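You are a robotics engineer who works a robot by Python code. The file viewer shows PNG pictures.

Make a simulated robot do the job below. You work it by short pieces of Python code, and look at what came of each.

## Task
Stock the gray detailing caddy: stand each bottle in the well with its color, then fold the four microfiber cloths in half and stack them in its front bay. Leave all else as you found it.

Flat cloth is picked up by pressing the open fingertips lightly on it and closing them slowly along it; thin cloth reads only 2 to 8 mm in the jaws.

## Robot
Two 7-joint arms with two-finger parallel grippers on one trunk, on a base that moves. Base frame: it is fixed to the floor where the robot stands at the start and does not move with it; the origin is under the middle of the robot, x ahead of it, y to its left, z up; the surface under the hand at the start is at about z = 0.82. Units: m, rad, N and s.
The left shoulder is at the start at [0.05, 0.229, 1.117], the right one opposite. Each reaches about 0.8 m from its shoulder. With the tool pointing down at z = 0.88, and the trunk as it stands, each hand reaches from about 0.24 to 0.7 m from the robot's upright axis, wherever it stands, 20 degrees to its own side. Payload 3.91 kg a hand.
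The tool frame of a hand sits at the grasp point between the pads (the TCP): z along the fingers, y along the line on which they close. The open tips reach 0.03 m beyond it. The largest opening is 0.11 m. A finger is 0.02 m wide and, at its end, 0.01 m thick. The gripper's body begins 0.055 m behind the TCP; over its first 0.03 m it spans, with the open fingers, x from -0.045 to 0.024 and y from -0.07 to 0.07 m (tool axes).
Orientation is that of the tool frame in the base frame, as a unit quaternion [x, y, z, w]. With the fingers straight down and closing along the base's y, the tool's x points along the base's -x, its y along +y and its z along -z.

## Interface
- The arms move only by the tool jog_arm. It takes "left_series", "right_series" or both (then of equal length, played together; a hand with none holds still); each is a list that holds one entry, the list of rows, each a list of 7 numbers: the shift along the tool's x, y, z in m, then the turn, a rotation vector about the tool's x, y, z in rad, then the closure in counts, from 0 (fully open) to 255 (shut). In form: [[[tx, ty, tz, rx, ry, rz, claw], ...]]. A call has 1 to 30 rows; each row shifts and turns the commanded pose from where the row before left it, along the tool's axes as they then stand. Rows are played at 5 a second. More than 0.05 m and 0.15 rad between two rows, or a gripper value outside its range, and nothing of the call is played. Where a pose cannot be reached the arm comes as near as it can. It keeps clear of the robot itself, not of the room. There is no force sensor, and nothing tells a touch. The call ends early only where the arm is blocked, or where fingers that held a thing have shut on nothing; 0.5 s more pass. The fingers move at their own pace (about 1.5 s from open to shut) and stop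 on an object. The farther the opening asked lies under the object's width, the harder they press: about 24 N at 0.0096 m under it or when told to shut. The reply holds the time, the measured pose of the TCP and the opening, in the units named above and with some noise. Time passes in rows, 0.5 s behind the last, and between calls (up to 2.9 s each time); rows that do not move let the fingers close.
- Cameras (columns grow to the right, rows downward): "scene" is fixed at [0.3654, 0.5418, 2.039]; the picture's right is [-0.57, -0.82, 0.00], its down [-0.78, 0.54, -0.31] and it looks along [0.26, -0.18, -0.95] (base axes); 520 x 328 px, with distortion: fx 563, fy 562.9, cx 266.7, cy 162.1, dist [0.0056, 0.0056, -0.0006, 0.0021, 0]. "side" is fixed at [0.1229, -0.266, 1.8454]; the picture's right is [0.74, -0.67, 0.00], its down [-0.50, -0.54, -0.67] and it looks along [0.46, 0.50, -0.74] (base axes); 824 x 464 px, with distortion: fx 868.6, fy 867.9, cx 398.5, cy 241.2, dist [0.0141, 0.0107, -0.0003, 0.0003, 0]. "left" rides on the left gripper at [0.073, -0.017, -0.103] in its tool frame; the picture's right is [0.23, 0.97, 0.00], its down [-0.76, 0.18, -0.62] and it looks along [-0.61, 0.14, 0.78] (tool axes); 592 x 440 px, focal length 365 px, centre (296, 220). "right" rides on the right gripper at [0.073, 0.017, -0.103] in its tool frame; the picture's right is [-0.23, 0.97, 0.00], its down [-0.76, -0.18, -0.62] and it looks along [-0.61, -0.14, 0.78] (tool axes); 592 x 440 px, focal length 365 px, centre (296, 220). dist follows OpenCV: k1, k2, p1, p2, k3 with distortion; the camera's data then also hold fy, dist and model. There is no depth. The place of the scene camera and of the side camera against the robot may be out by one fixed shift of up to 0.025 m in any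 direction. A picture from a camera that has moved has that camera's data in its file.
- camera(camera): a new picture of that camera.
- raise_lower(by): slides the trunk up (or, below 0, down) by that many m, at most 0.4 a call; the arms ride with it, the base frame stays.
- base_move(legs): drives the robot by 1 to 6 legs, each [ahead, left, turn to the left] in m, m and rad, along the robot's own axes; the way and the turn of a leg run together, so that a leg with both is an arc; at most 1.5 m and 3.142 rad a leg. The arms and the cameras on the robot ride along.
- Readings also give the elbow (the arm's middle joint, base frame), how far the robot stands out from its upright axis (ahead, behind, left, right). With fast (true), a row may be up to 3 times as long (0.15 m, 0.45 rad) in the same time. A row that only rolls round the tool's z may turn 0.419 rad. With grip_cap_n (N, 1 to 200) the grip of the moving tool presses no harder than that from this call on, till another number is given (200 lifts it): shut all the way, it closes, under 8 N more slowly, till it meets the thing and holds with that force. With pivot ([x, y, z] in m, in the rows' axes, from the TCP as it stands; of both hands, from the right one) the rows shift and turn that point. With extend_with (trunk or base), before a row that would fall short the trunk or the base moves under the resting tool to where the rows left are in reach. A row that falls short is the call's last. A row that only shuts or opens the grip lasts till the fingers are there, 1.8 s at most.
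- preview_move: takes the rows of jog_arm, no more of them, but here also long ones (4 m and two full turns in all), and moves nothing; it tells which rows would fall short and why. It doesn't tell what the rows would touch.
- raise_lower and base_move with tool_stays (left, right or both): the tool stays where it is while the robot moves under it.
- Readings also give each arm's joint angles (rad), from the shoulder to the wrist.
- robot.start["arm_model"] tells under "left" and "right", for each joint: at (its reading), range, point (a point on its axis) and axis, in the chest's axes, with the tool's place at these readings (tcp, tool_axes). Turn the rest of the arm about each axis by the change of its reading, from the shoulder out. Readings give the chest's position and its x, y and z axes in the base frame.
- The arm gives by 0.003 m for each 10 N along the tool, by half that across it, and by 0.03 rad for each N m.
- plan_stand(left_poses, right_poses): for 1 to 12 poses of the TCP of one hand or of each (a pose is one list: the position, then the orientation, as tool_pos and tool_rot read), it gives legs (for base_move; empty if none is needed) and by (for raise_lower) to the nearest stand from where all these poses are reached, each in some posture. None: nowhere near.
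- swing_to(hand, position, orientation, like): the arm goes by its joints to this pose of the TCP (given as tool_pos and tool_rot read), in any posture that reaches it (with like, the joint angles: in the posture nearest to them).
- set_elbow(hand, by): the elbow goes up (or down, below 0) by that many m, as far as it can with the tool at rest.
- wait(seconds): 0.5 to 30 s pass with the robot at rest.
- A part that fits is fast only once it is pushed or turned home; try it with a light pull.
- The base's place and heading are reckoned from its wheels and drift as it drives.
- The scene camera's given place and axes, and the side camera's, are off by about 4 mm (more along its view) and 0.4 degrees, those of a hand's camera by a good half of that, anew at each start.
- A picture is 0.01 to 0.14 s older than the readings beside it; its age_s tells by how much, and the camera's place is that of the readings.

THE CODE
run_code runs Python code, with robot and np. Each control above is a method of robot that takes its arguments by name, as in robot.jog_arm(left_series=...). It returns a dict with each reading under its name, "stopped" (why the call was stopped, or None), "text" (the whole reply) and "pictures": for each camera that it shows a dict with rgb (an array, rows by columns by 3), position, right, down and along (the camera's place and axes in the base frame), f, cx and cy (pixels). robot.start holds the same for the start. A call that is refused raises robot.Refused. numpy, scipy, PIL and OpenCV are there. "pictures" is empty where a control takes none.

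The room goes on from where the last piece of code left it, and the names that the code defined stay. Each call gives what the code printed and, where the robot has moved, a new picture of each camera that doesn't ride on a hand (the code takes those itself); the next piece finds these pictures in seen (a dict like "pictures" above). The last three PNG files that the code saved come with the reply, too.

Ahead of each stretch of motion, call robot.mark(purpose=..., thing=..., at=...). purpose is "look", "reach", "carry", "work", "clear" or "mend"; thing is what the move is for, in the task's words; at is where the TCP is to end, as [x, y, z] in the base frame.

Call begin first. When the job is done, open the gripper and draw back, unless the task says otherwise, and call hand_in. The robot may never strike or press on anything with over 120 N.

Request:
begin()

```text
The code runs in /workdir/runs/start0.
clock: 0.0
left_tool_pos: [0.305, 0.4115, 1.0399]
left_tool_rot: [0.002, 1.0, -0.001, 0.003]
left_finger_gap: 0.1101
left_joint angles: [0.384, 2.002, -0.241, 2.122, 2.0, -1.501, 0.398]
left_elbow: [0.021, 0.5132, 1.2411]
right_tool_pos: [0.4102, 0.0499, 1.0084]
right_tool_rot: [-0.004, 1.0, -0.002, 0.003]
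right_finger_gap: 0.1101
right_joint angles: [1.703, 0.11, -1.468, 1.557, -1.445, 1.693, -1.688]
right_elbow: [0.357, -0.2431, 1.1599]
trunk travel left (down, up): [-0.337, 0.166]
robot x, y, heading: [-0.001, -0.0012, -0.005]
stands out: [0.46, 0.3, 0.58, 0.3]
chest position: [-0.0, 0.0001, 1.1172]
chest axes: [[1.0, 0.0, 0.0], [0.0, 1.0, 0.0], [0.0, 0.0, 1.0]]
at 0 s; pictures: scene, side
```

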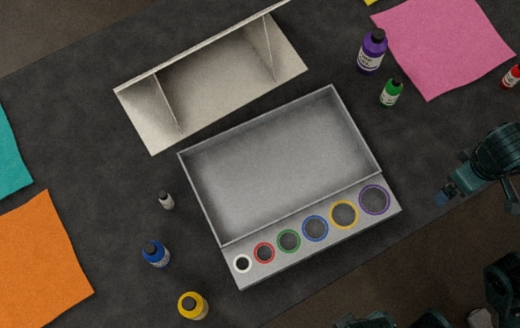

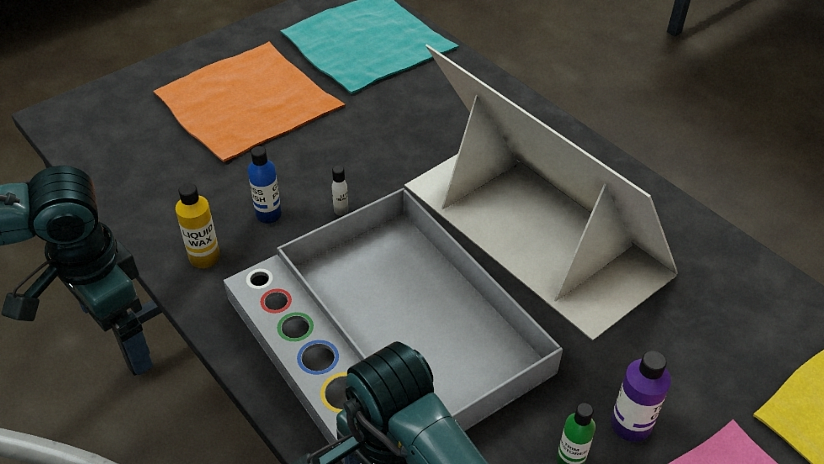

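```python
import numpy as np, cv2, json
from PIL import Image
print(robot.start.keys())
for k,v in robot.start.items():
    if k not in ('pictures','text'): print(k, v)
for k,v in robot.start['pictures'].items():
    print(k,{a:(b if a!='rgb' else b.shape) for a,b in v.items()})
def save(p,name,s=2):
    im=p['rgb'] if isinstance(p,dict) else p
    Image.fromarray(cv2.resize(im,None,fx=s,fy=s,interpolation=cv2.INTER_CUBIC)).save(name)
L=robot.camera(camera='left'); R=robot.camera(camera='right')
print(L['text'])
save(L['pictures']['left'],'l.png'); save(R['pictures']['right'],'r.png')
save(robot.start['pictures']['scene'],'s.png',3)
```

```text
dict_keys(['stopped', 'text', 'clock', 'left_tool_pos', 'left_tool_rot', 'left_finger_gap', 'left_joint angles', 'left_elbow', 'right_tool_pos', 'right_tool_rot', 'right_finger_gap', 'right_joint angles', 'right_elbow', 'trunk travel left (down, up)', 'robot x, y, heading', 'stands out', 'chest position', 'chest axes', 'pictures', 'arm_model'])
stopped None
clock 0.0
left_tool_pos [0.305, 0.4115, 1.0399]
left_tool_rot [0.002, 1.0, -0.001, 0.003]
left_finger_gap 0.1101
left_joint angles [0.384, 2.002, -0.241, 2.122, 2.0, -1.501, 0.398]
left_elbow [0.021, 0.5132, 1.2411]
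right_tool_pos [0.4102, 0.0499, 1.0084]
right_tool_rot [-0.004, 1.0, -0.002, 0.003]
right_finger_gap 0.1101
right_joint angles [1.703, 0.11, -1.468, 1.557, -1.445, 1.693, -1.688]
right_elbow [0.357, -0.2431, 1.1599]
trunk travel left (down, up) [-0.337, 0.166]
robot x, y, heading [-0.001, -0.0012, -0.005]
stands out [0.46, 0.3, 0.58, 0.3]
chest position [-0.0, 0.0001, 1.1172]
chest axes [[1.0, 0.0, 0.0], [0.0, 1.0, 0.0], [0.0, 0.0, 1.0]]
arm_model {'left': {'at': [0.38327, 2.00207, -0.24033, 2.12162, 1.9998, -1.50116, 0.39811], 'range': [[-1.15192, 2.96706], [-0.40143, 2.56563], [-2.56563, 2.56563], [0.03491, 2.51327], [-2.86234, 2.86234], [-2.00713, 2.00713], [-3.00197, 3.00197]], 'point': [[0.05, 0.1646, 0.0], [0.05, 0.229, 0.0], [0.0355, 0.3135, 0.0361], [0.0212, 0.5126, 0.1234], [0.117, 0.4916, 0.1256], [0.3043, 0.4119, 0.1124], [0.3045, 0.4118, 0.0574]], 'axis': [[0.0, -1.0, 0.0], [0.9275, 0.0, 0.3739], [0.1563, -0.9085, -0.3876], [0.1092, 0.406, -0.9073], [-0.9182, 0.3908, 0.0643], [-0.3916, -0.9201, -0.0003], [-0.0049, 0.0018, 1.0]], 'slides': [False, False, False, False, False, False, False], 'tcp': [0.3052, 0.4116, -0.0776], 'tool_axes': [[-1.0, 0.0043, -0.005], [0.0043, 1.0, -0.0017], [0.0049, -0.0018, -1.0]]}, 'right': {'at': [1.70362, 0.10926, -1.468, 1.55648, -1.44443, 1.69262, -1.68756], 'range': [[-1.15192, 2.96706], [-0.40143, 2.56563], [-2.56563, 2.56563], [0.03491, 2.51327], [-2.86234, 2.86234], [-2.00713, 2.00713], [-3.00197, 3.00197]], 'point': [[0.05, -0.1646, 0.0], [0.05, -0.229, 0.0], [0.1416, -0.2391, 0.0122], [0.3573, -0.243, 0.0431], [0.3874, -0.1507, 0.057], [0.4094, 0.0507, 0.0811], [0.4096, 0.0504, 0.0261]], 'axis': [[0.0, -1.0, 0.0], [0.1324, 0.0, -0.9912], [0.9853, -0.109, 0.1316], [-0.1428, -0.102, 0.9845], [0.1079, 0.9871, 0.1179], [-0.994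, 0.1093, -0.0049], [0.0045, -0.0041, -1.0]], 'slides': [False, False, False, False, False, False, False], 'tcp': [0.4102, 0.0499, -0.1089], 'tool_axes': [[-1.0, -0.0072, -0.0044], [-0.0072, 1.0, -0.0041], [0.0045, -0.0041, -1.0]]}}
scene {'position': array([0.3654, 0.5418, 2.039 ]), 'right': array([-0.5653, -0.8249,  0.    ]), 'down': array([-0.7835,  0.537 , -0.3128]), 'along': array([ 0.258 , -0.1768, -0.9498]), 'f': 563.0, 'cx': 266.7, 'cy': 162.1, 'fy': 562.9, 'dist': array([ 0.0056,  0.0056, -0.0006,  0.0021,  0.    ]), 'model': 'radial', 'age_s': 0.037, 'rgb': (328, 520, 3)}
right {'position': array([0.3373, 0.0666, 1.1105]), 'right': array([ 0.219 ,  0.9758, -0.0035]), 'down': array([ 0.761 , -0.1685,  0.6266]), 'along': array([ 0.6108, -0.1399, -0.7794]), 'f': 364.9, 'cx': 296.0, 'cy': 220.0, 'age_s': 0.049, 'rgb': (440, 592, 3)}
left {'position': array([0.2321, 0.3949, 1.1434]), 'right': array([-0.2242,  0.9745, -0.0028]), 'down': array([0.7598, 0.1766, 0.6258]), 'along': array([ 0.6104,  0.1381, -0.78  ]), 'f': 364.9, 'cx': 296.0, 'cy': 220.0, 'age_s': 0.022, 'rgb': (440, 592, 3)}
side {'position': array([ 0.1229, -0.266 ,  1.8454]), 'right': array([ 0.7383, -0.6745,  0.    ]), 'down': array([-0.4978, -0.5448, -0.6749]), 'along': array([ 0.4552,  0.4982, -0.7379]), 'f': 868.6, 'cx': 398.5, 'cy': 241.2, 'fy': 867.9, 'dist': array([ 0.0141,  0.0107, -0.0003,  0.0003,  0.    ]), 'model': 'radial', 'age_s': 0.028, 'rgb': (464, 824, 3)}
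taken
at 0 s; pictures: l.png, r.png, s.png
```

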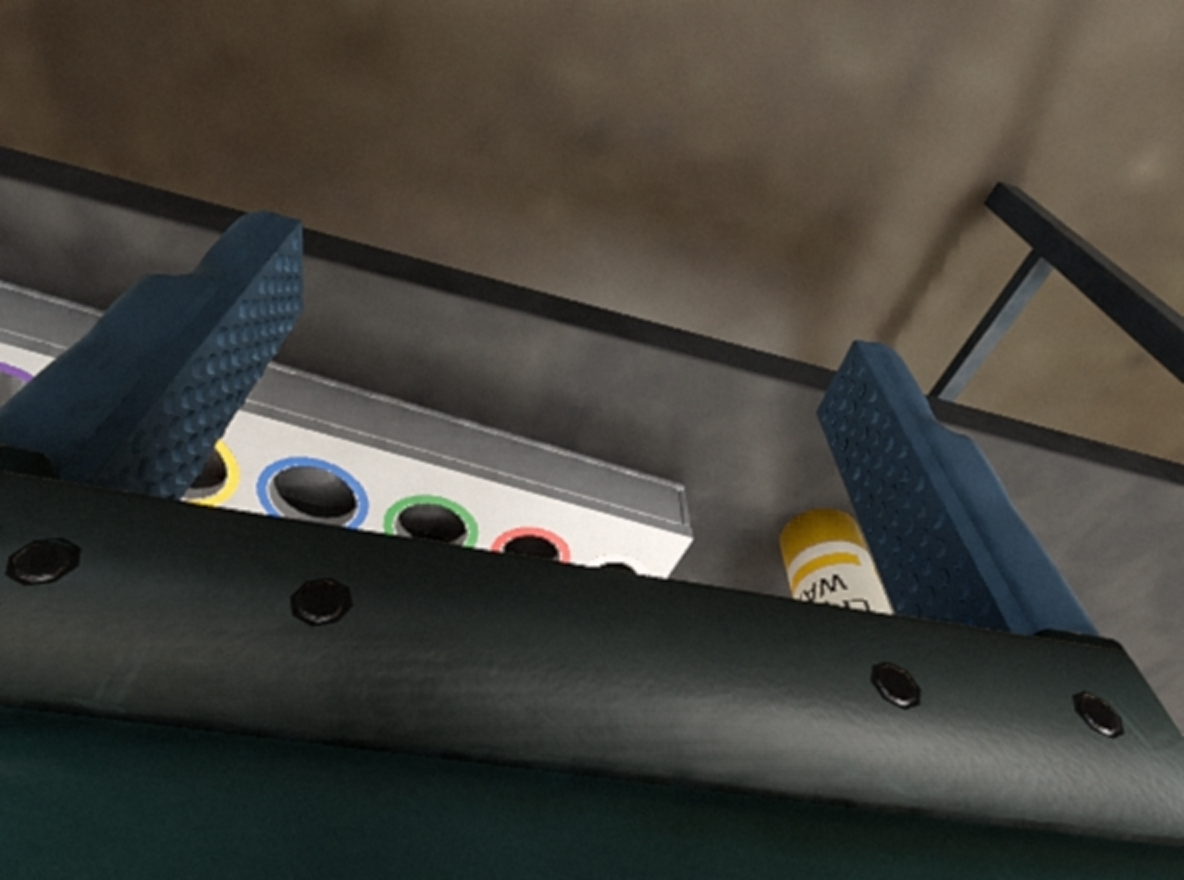

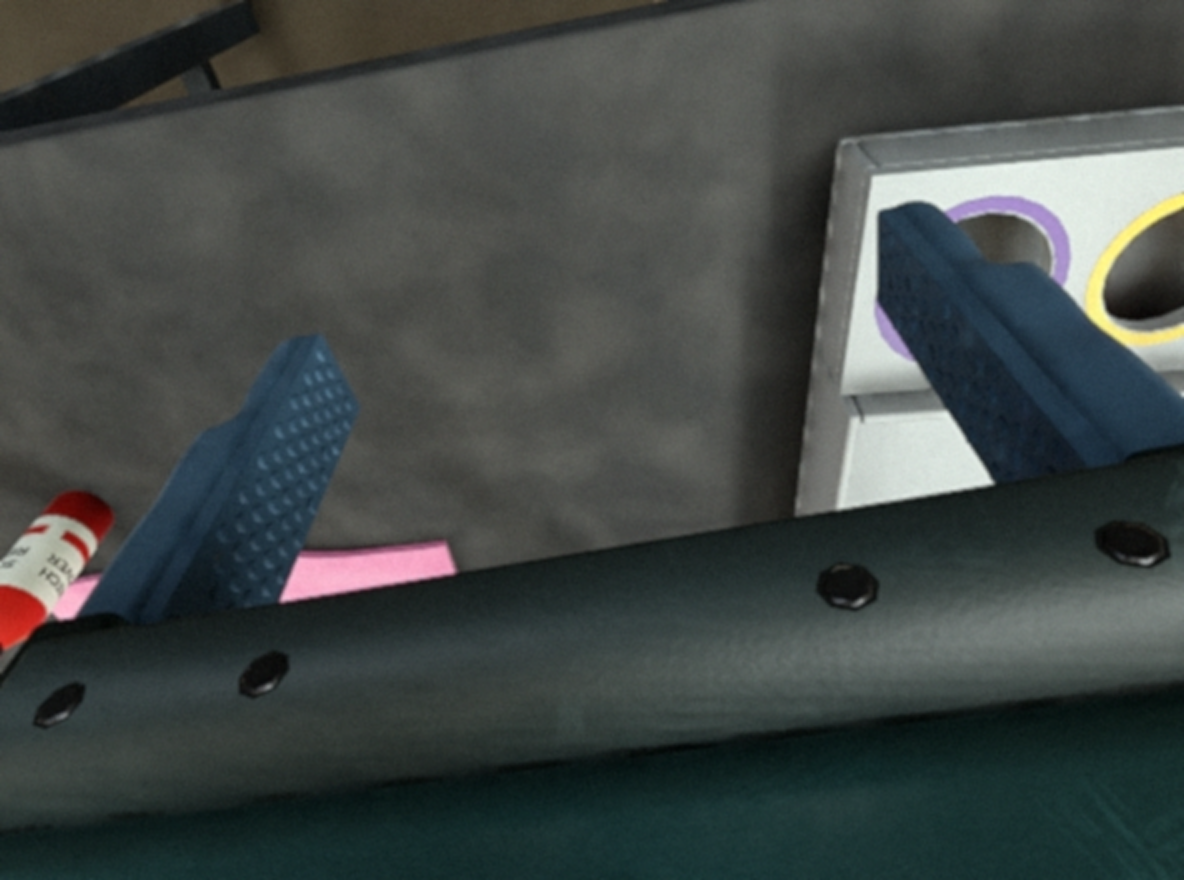

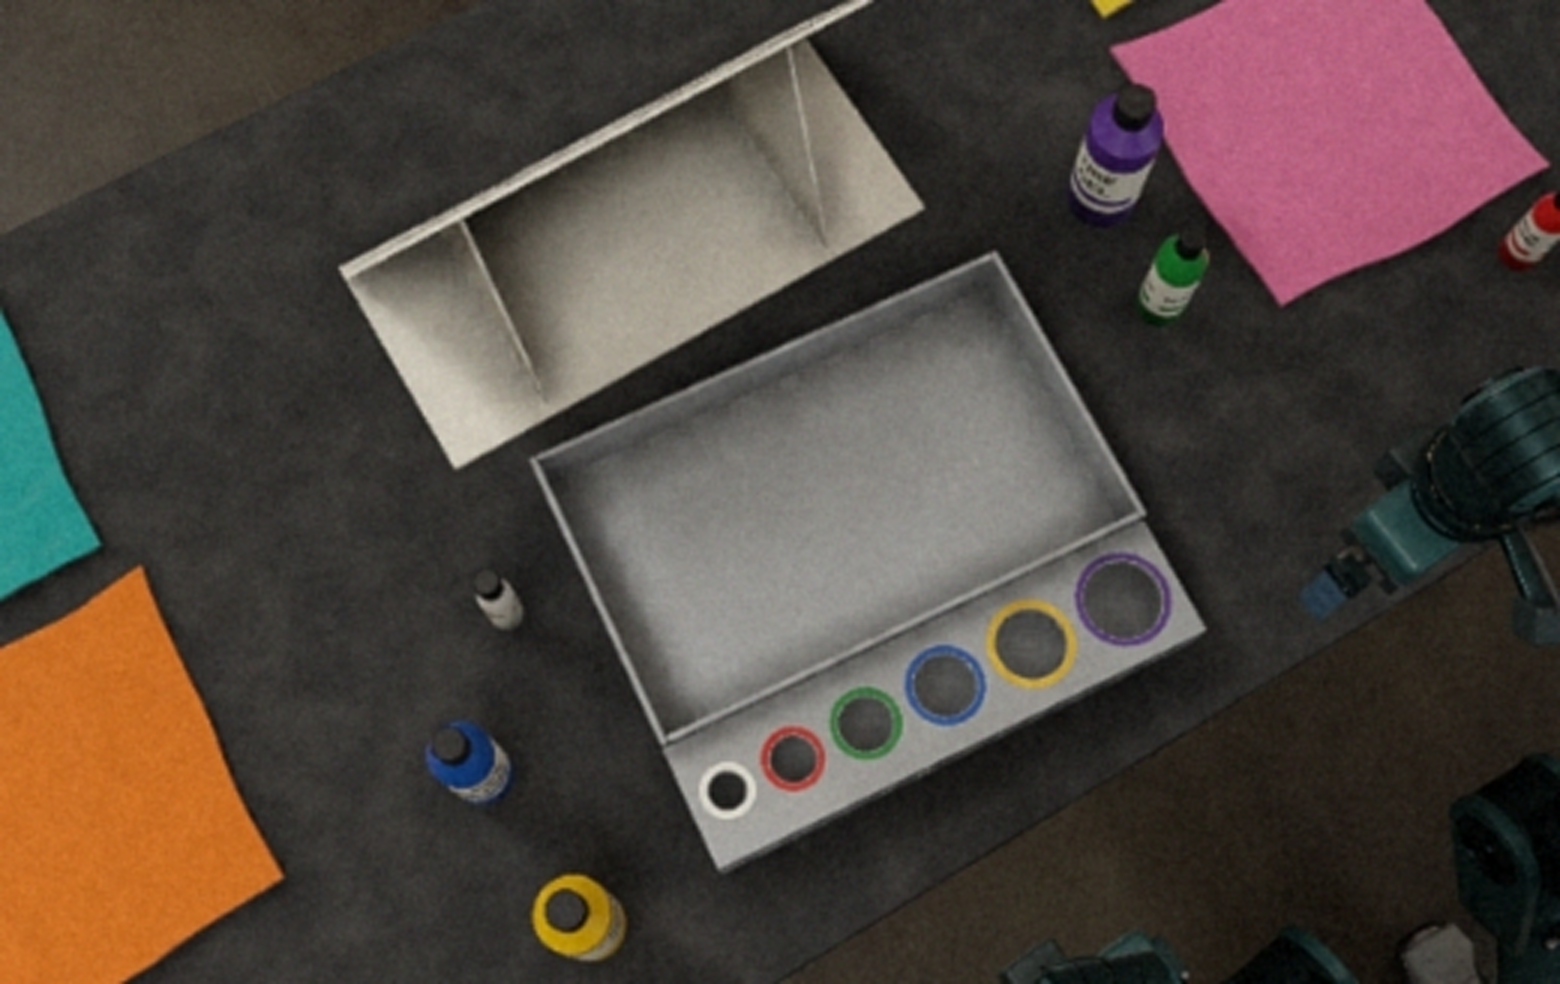

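```python
from scipy.spatial.transform import Rotation as Rot
P0=robot.start['pictures']
def ray(p,u,v):
    K=np.array([[p['f'],0,p['cx']],[0,p.get('fy',p['f']),p['cy']],[0,0,1.]])
    d=np.array(p.get('dist',np.zeros(5)),float)
    x,y=cv2.undistortPoints(np.array([[[u,v]]],float),K,d)[0,0]
    r=x*np.array(p['right'])+y*np.array(p['down'])+np.array(p['along'])
    return np.array(p['position'],float), r/np.linalg.norm(r)
def onz(p,u,v,z):
    o,r=ray(p,u,v); return o+r*(z-o[2])/r[2]
def proj(p,X):
    X=np.atleast_2d(np.array(X,float))-p['position']
    c=np.stack([X@p['right'],X@p['down'],X@p['along']],1)
    K=np.array([[p['f'],0,p['cx']],[0,p.get('fy',p['f']),p['cy']],[0,0,1.]])
    d=np.array(p.get('dist',np.zeros(5)),float)
    return cv2.projectPoints(c,np.zeros(3),np.zeros(3),K,d)[0][:,0].squeeze()
def tri(*obs):
    A=np.zeros((3,3));b=np.zeros(3);rs=[]
    for p,u,v in obs:
        o,r=ray(p,u,v);M=np.eye(3)-np.outer(r,r);A+=M;b+=M@o;rs.append((o,M))
    X=np.linalg.solve(A,b)
    return X,[round(float(np.linalg.norm(M@(X-o))),4) for o,M in rs]
from PIL import ImageDraw
def crop(p,x0,y0,x1,y1,s,name,grid=20,marks=None,gamma=1.0):
    im=p['rgb'] if isinstance(p,dict) else p
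    x0=max(0,x0);y0=max(0,y0);x1=min(im.shape[1],x1);y1=min(im.shape[0],y1)
    c=cv2.resize(im[y0:y1,x0:x1],None,fx=s,fy=s,interpolation=cv2.INTER_CUBIC)
    if gamma!=1: c=(255*(c/255.)**gamma).astype(np.uint8)
    I=Image.fromarray(c);d=ImageDraw.Draw(I)
    if grid:
        for x in range((x0//grid+1)*grid,x1,grid):
            X=(x-x0+.5)*s; d.line([X,0,X,8],fill=(255,255,0)); d.text((X+2,8),str(x),fill=(255,255,0))
            for y in range((y0//grid+1)*grid,y1,grid):
                Y=(y-y0+.5)*s; d.ellipse([X-1,Y-1,X+1,Y+1],fill=(0,255,255))
        for y in range((y0//grid+1)*grid,y1,grid):
            Y=(y-y0+.5)*s; d.line([0,Y,8,Y],fill=(255,255,0)); d.text((10,Y-5),str(y),fill=(255,255,0))
    if marks is not None:
        for m in marks:
            X=(m[0]-x0+.5)*s;Y=(m[1]-y0+.5)*s
            d.ellipse([X-2,Y-2,X+2,Y+2],fill=(255,0,0))
    if name: I.save(name)
    return I
np.set_printoptions(precision=4,suppress=True,linewidth=160)
def avgpic(cam,n=6):
    ps=[robot.camera(camera=cam)['pictures'][cam] for i in range(n)]
    p=dict(ps[-1]); p['rgb']=np.mean([q['rgb'].astype(float) for q in ps],0).round().astype(np.uint8)
    for k in ('position','right','down','along'): p[k]=np.mean([q[k] for q in ps],0)
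    return p
SC=avgpic('scene');SD=avgpic('side');LH0=avgpic('left',3);RH0=avgpic('right',3)
crop(SD,150,120,450,440,4,'a.png',gamma=.8)
crop(SD,380,140,824,464,3,'b.png',gamma=.8)
crop(SC,130,140,420,328,5,'c.png',gamma=.8)
```

```text
at 0 s; pictures: a.png, b.png, c.png
```

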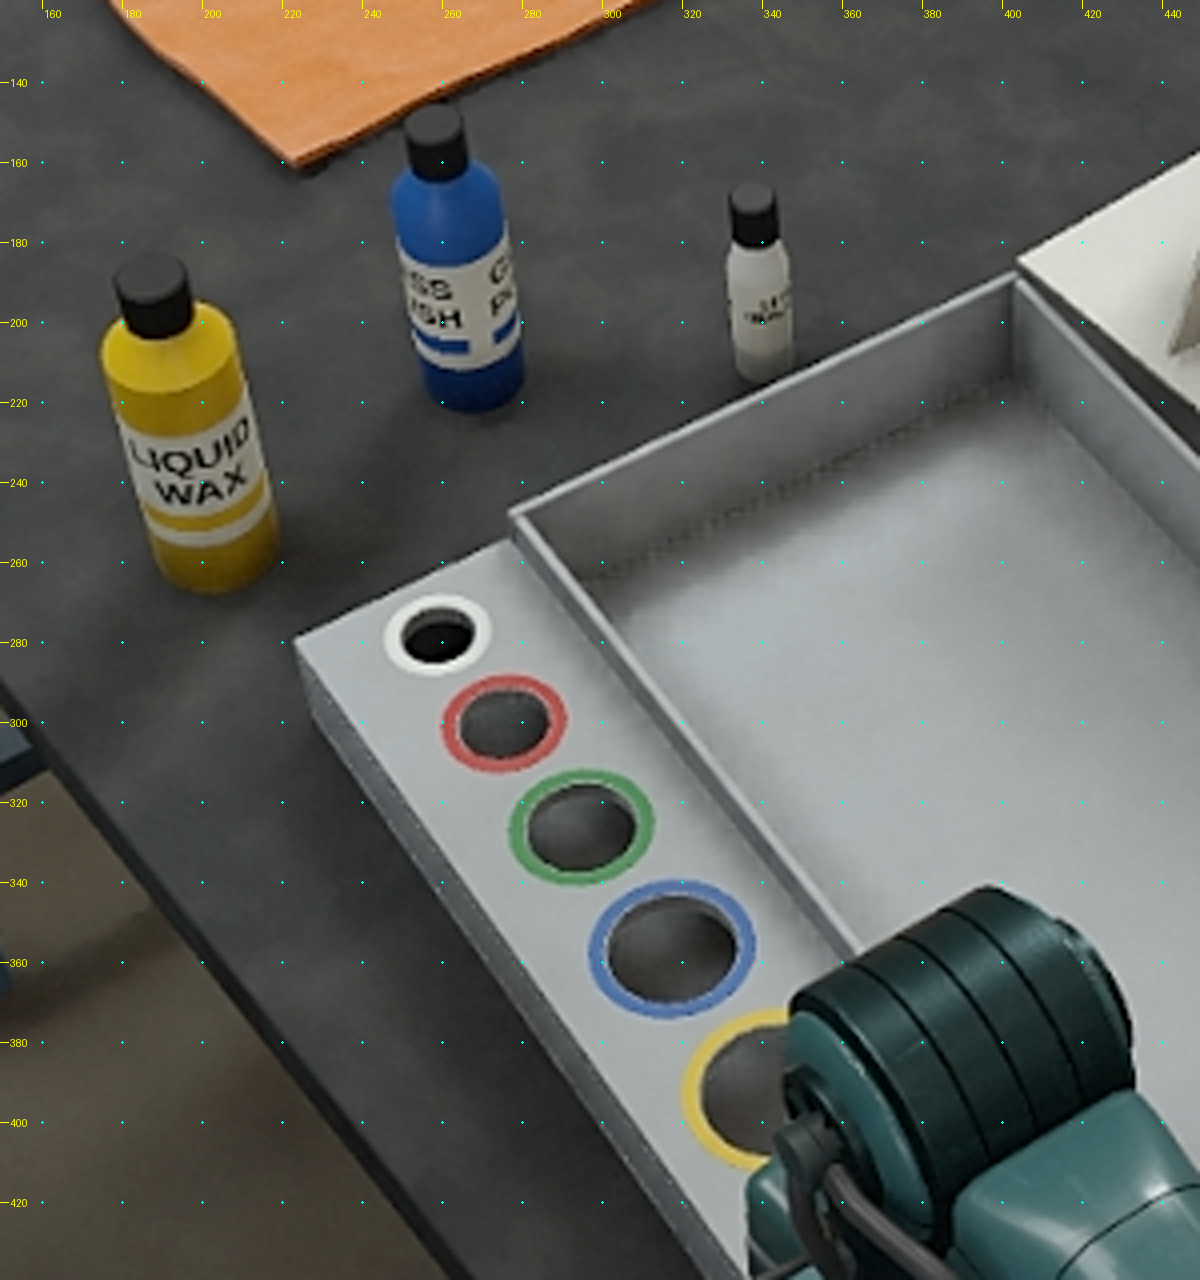

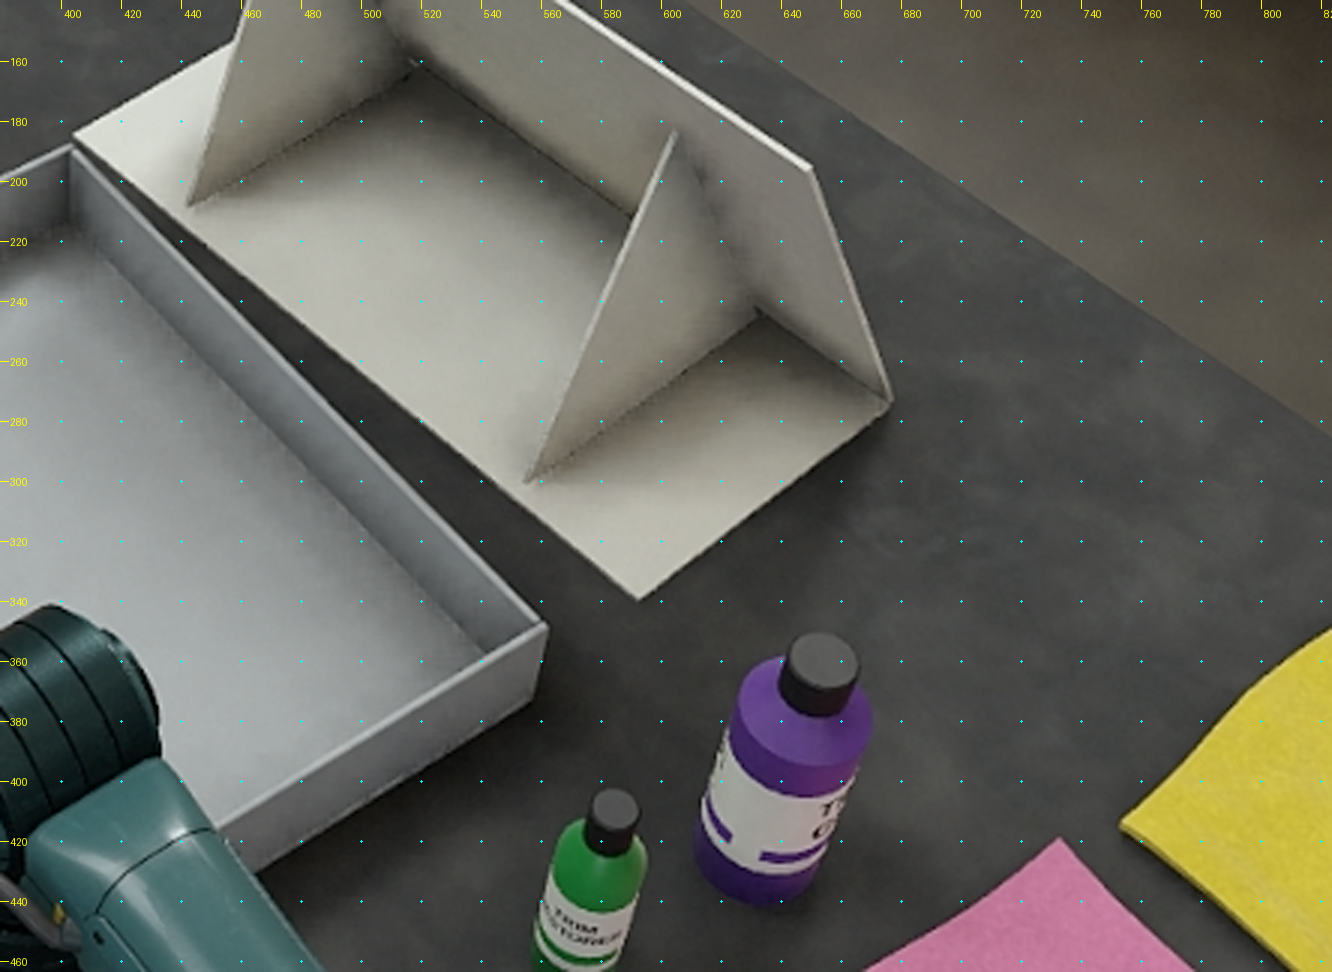

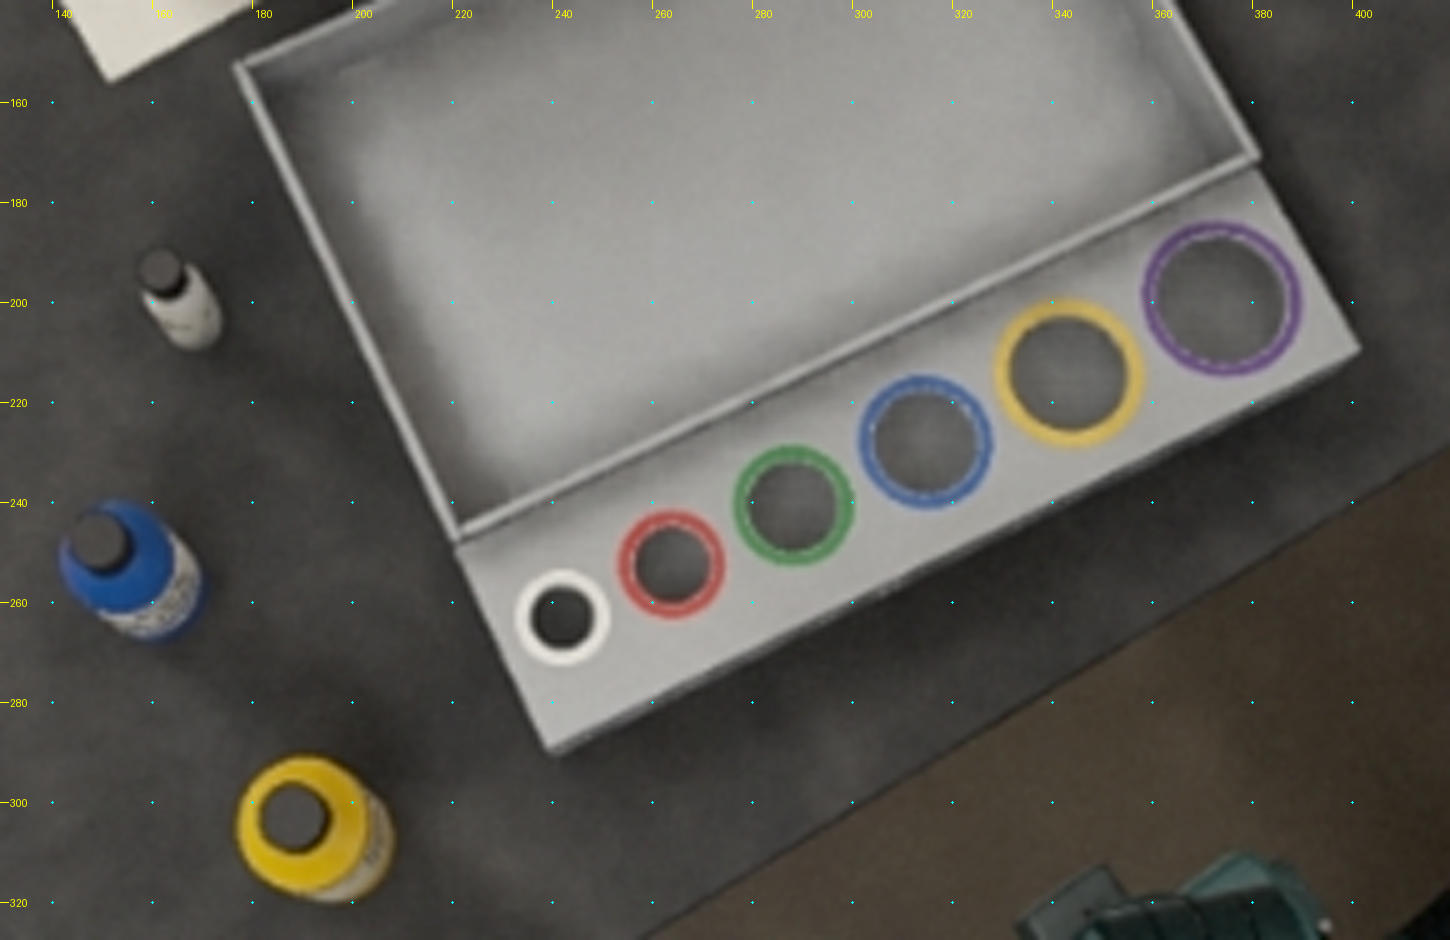

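```python
crop(SC,320,0,520,130,7,'a.png',gamma=.8)
crop(SD,130,0,480,180,4,'b.png',gamma=.8)
crop(SC,0,70,200,328,5,'c.png',gamma=.8)
```

```text
at 0 s; pictures: a.png, b.png, c.png
```

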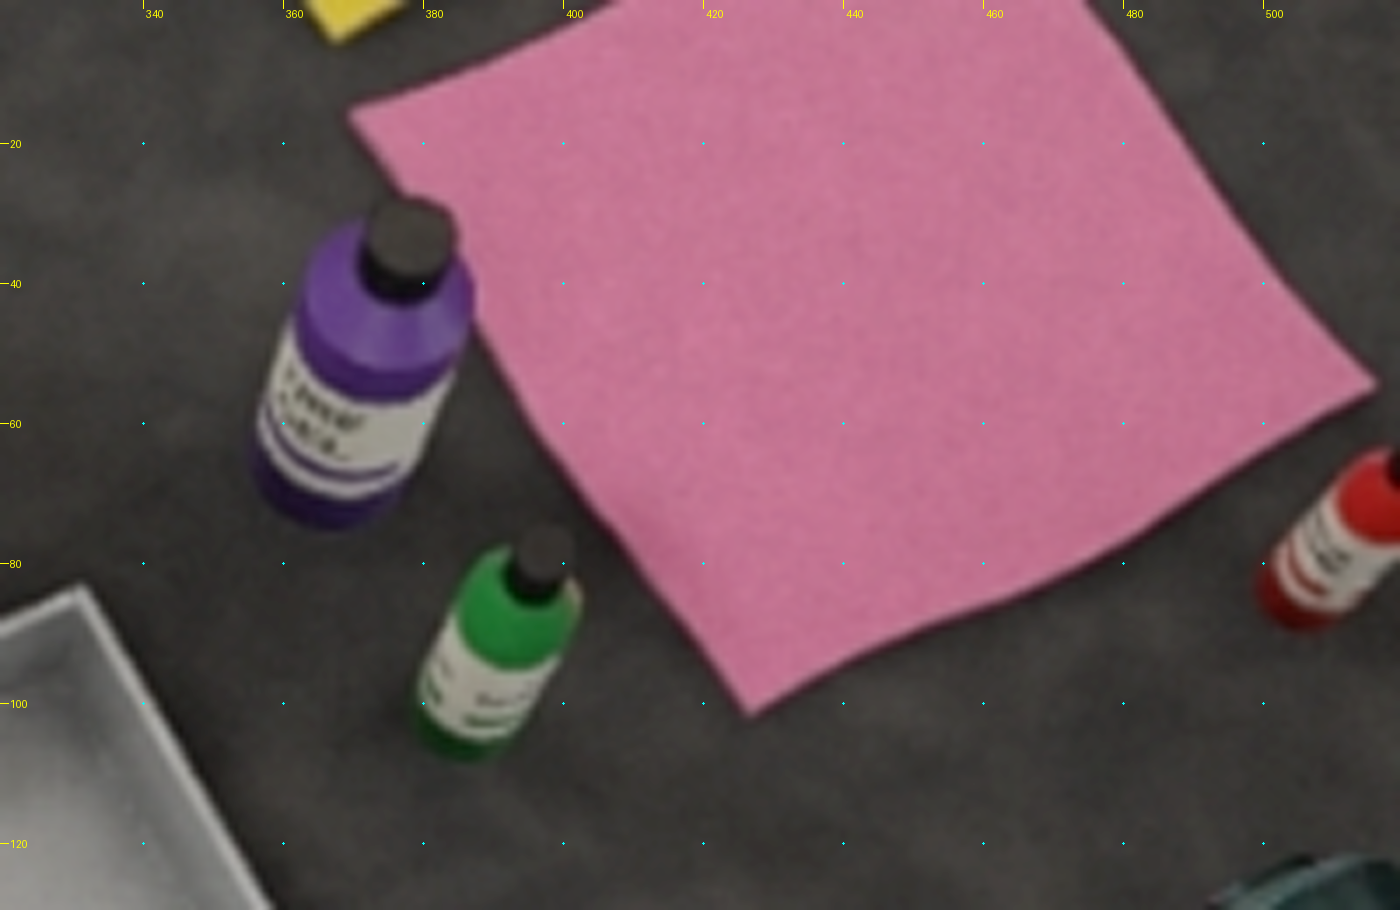

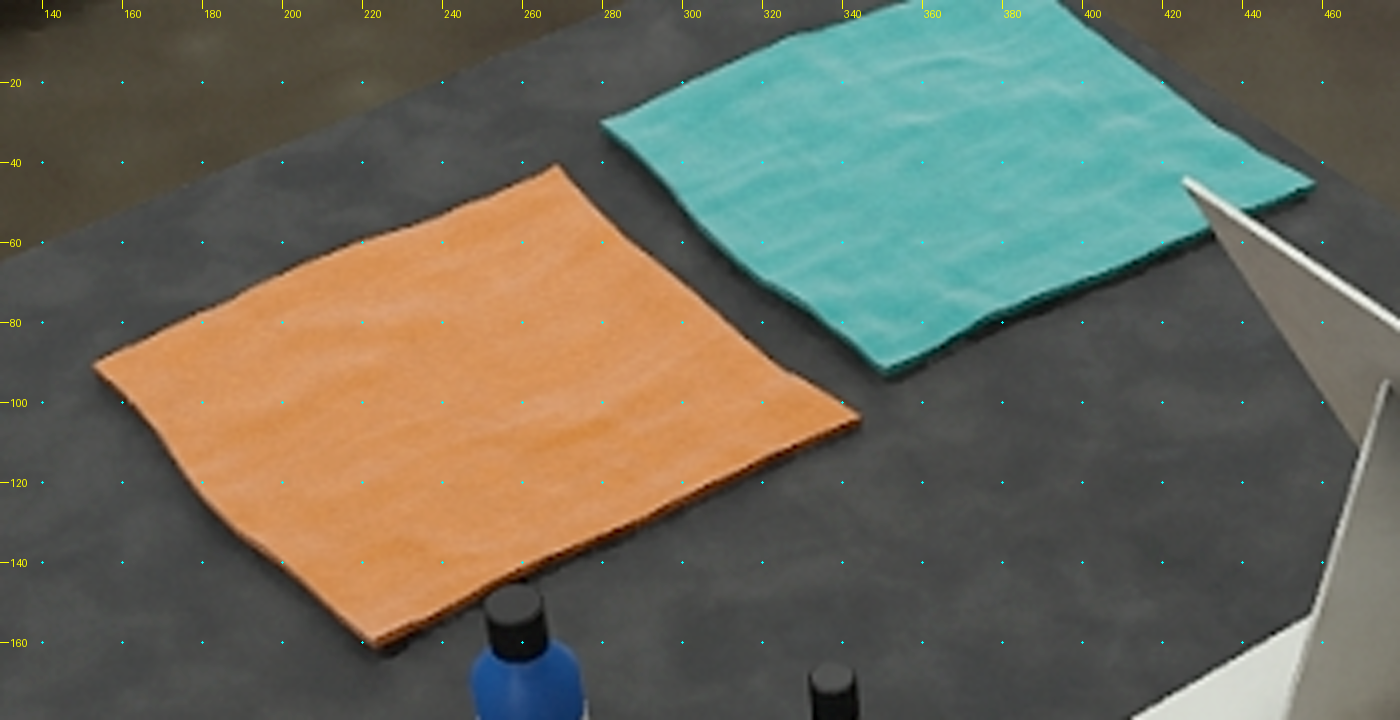

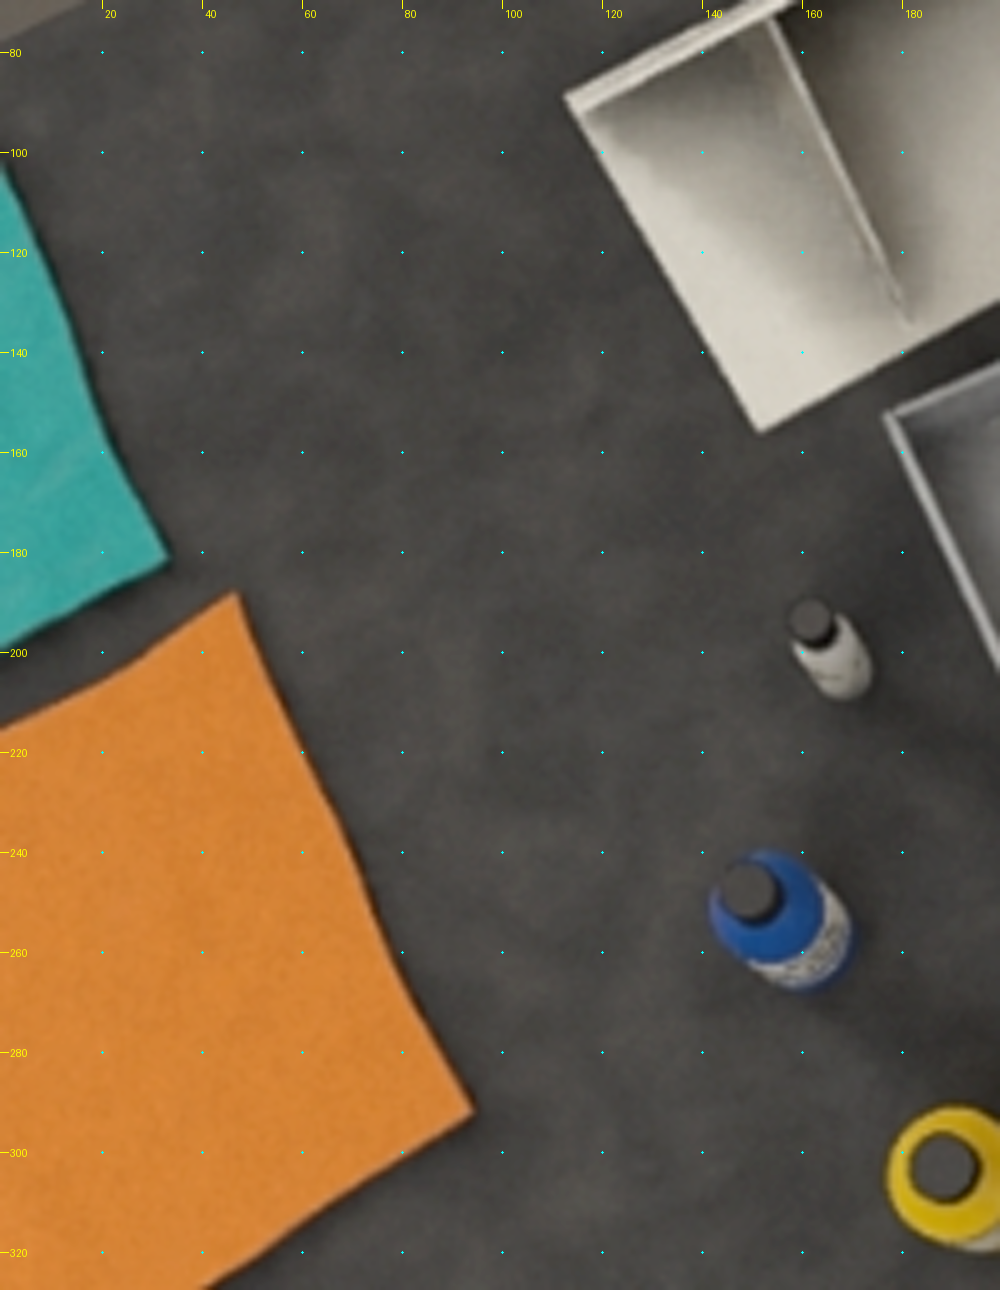

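```python
pairs={
'w_white':((242.0,263.0),(259.0,278.0)),
'w_red':((263.8,252.3),(275.5,300.2)),
'w_green':((288.2,240.7),(294.8,326.2)),
'w_blue':((314.6,228.0),(317.5,356.7)),
'c_nl':((239.9,290.5),(222.7,279.5)),
'bay_nl':((220.8,247.3),(276.7,247.3)),
'bay_fl':((176.2,152.2),(403.5,187.3)),
'bay_fr':((331.5,83.0),(562.3,348.0)),
'sign_nl':((151.5,156.2),(404,184.3)),
'sign_tl':((112.3,88.5),(425.3,44.5)),
'cap_y':((188.3,303.0),(187.2,189.3)),
'cap_b':((149.3,247.3),(257.9,150.3)),
'cap_w':((161.6,193.4),(337.6,169.0)),
'cap_p':((378.3,33.5),(654,359.7)),
'cap_g':((397.5,78.5),(585,409)),
'or_nr':((94.6,291.8),(222.6,159.6)),
'or_fr':((46.8,187.6),(344.6,103.8)),
'te_nr':((33.6,181.8),(351,92.2)),
'pk_fl':((369,15.8),(732.7,419)),
'ye_nl':((367.3,5.8),(752.6,414.5)),
}
for k,(a,b) in pairs.items():
    print(k,*tri((SC,*a),(SD,*b)))
crop(LH0,0,160,400,320,3.5,'a.png',gamma=.9)
crop(RH0,380,40,592,270,5,'b.png',gamma=.9)
crop(RH0,0,220,260,340,5,'c.png',gamma=.9)
```

```text
w_white [0.5326 0.4898 0.8521] [0.0008, 0.0008]
w_red [0.5253 0.4394 0.8519] [0.0008, 0.0008]
w_green [0.5166 0.3828 0.8524] [0.0005, 0.0005]
w_blue [0.5074 0.3204 0.8519] [0.0003, 0.0003]
c_nl [0.4895 0.5243 0.8521] [0.0007, 0.0007]
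bay_nl [0.5823 0.5091 0.8678] [0.001, 0.001]
bay_fl [0.8138 0.476  0.8675] [0.0016, 0.0016]
bay_fr [0.7557 0.0947 0.8715] [0.0003, 0.0003]
sign_nl [0.8601 0.5248 0.8095] [0.0015, 0.0015]
sign_tl [0.9042 0.5221 1.0786] [0.0056, 0.0056]
cap_y [0.5127 0.6186 0.957 ] [0.0007, 0.0007]
cap_b [0.6453 0.6262 0.9492] [0.0014, 0.0014]
cap_w [0.7398 0.5508 0.9026] [0.0016, 0.0016]
cap_p [ 0.7646 -0.0254  0.9624] [0.001, 0.001]
cap_g [ 0.6635 -0.0055  0.9358] [0.0013, 0.0013]
or_nr [0.6634 0.7814 0.8151] [0.0019, 0.0019]
or_fr [0.9263 0.7595 0.8119] [0.0035, 0.0035]
te_nr [0.9562 0.7775 0.8127] [0.0025, 0.0025]
pk_fl [ 0.8718 -0.1149  0.8144] [0.0005, 0.0005]
ye_nl [ 0.8972 -0.129   0.8147] [0.0007, 0.0007]
at 0 s; pictures: a.png, b.png, c.png
```

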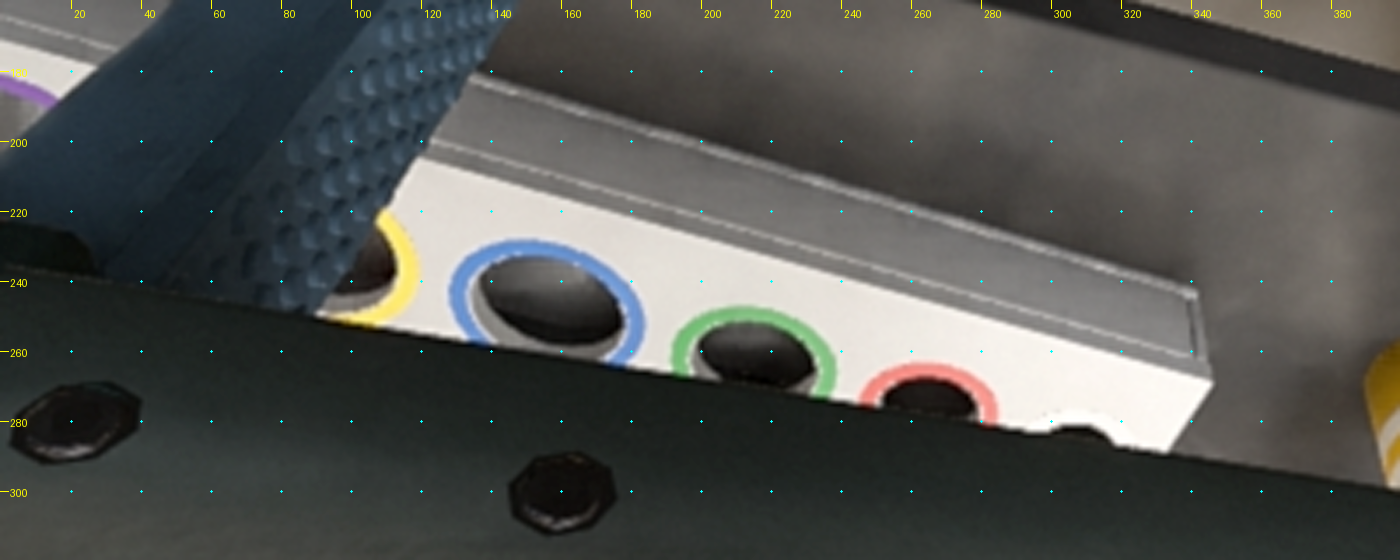

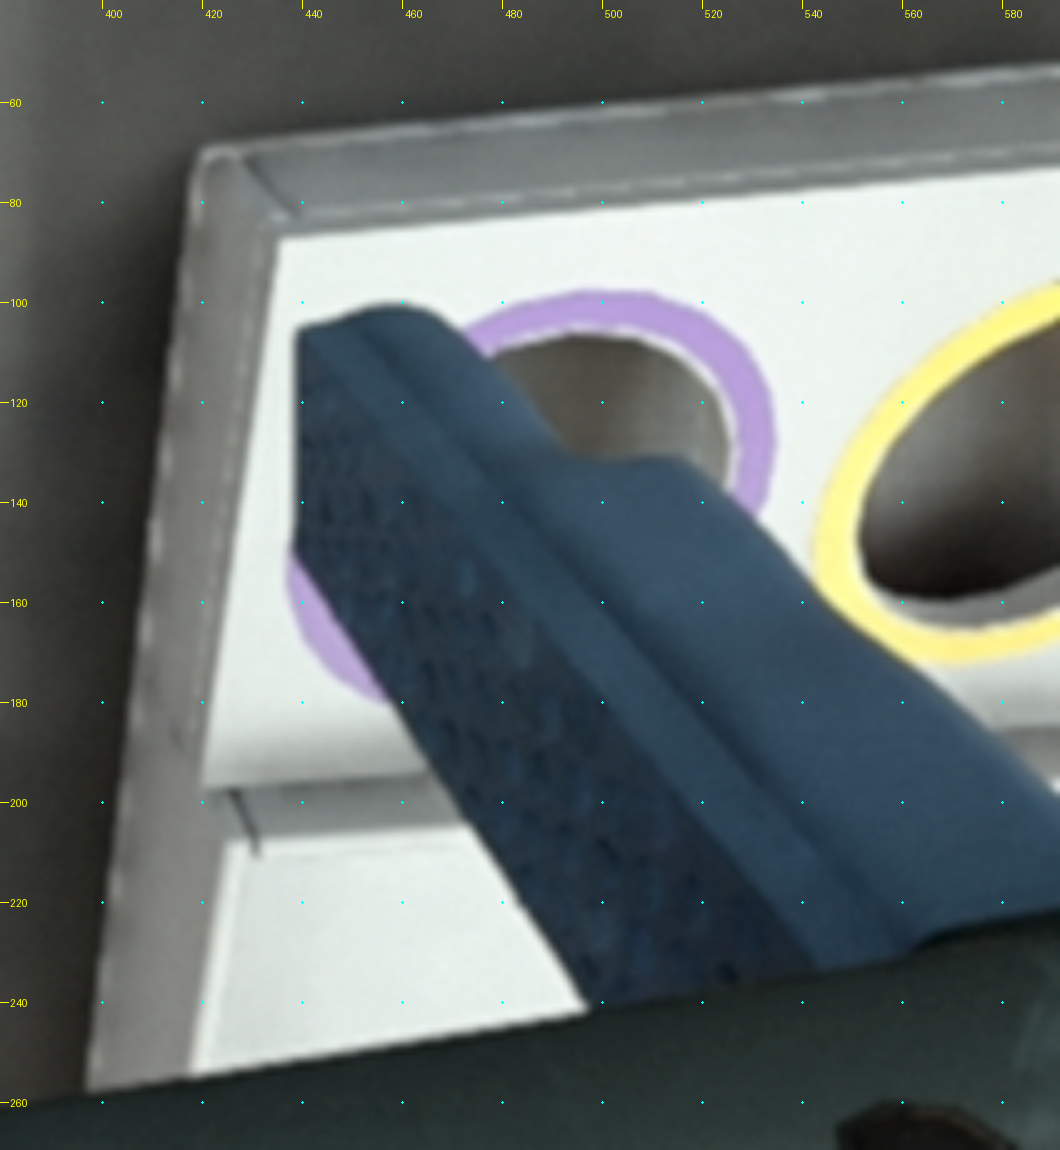

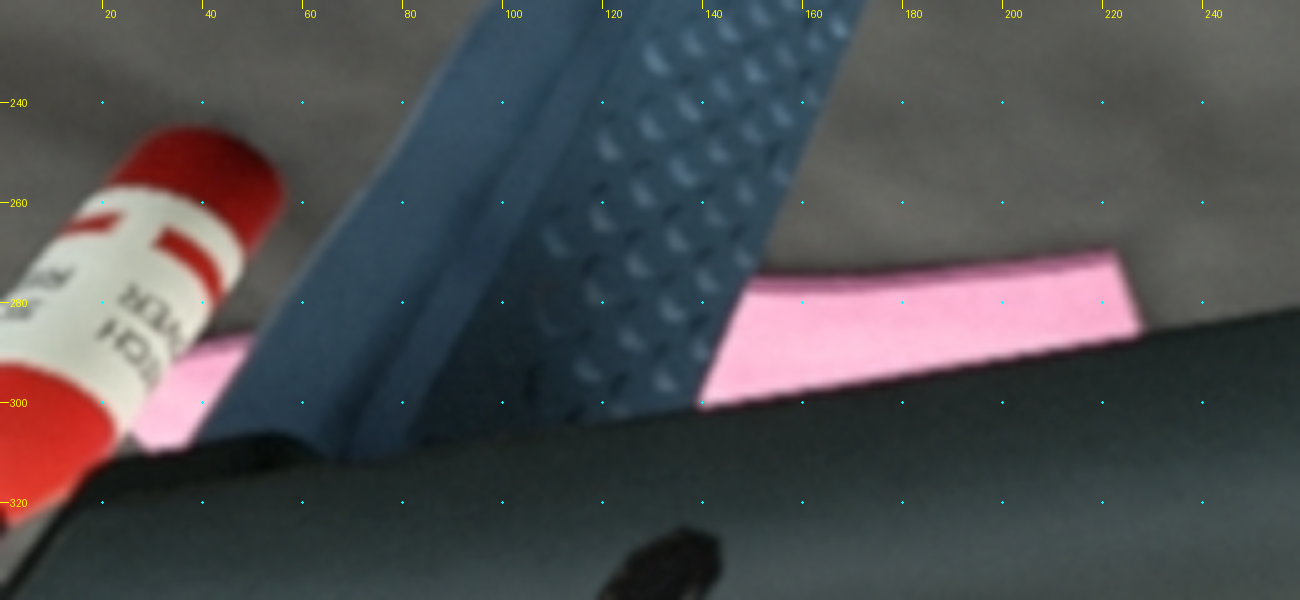

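```python
print(onz(LH0,346.3,268.8,.852),onz(LH0,346.3,268.8,.862), 'c_nl')
print(onz(RH0,435.3,87.3,.852),onz(RH0,435.3,87.3,.862), onz(SC,401.6,209.3,.852),'c_nr')
print(onz(RH0,222.5,271.5,.814),onz(RH0,222.5,271.5,.824), onz(SC,426.7,102,.814),'pink')
def toolT(r,h): return np.array(r[h+'_tool_pos']),Rot.from_quat(r[h+'_tool_rot'])
def fingerpts(r,h):
    p,R=toolT(r,h); g=r[h+'_finger_gap']/2
    return np.array([p+R.apply([x,s*y,0.03]) for s in(-1,1) for x in(-.01,.01) for y in (g,g+.01)])
crop(SD,60,280,200,400,8,'a.png',marks=proj(SD,fingerpts(robot.start,'left')),gamma=.6)
crop(SC,410,130,520,230,9,'b.png',marks=proj(SC,fingerpts(robot.start,'right')),gamma=.6)
crop(RH0,0,0,592,440,2,'c.png',marks=proj(RH0,fingerpts(robot.start,'right')),grid=40)
```

```text
[0.517  0.5187 0.852 ] [0.5072 0.5145 0.862 ] c_nl
[0.4443 0.1419 0.852 ] [0.4402 0.139  0.862 ] [0.4349 0.1416 0.852 ] c_nr
[ 0.6269 -0.0881  0.814 ] [ 0.6171 -0.0829  0.824 ] [ 0.6076 -0.0835  0.814 ] pink
at 0 s; pictures: a.png, b.png, c.png
```

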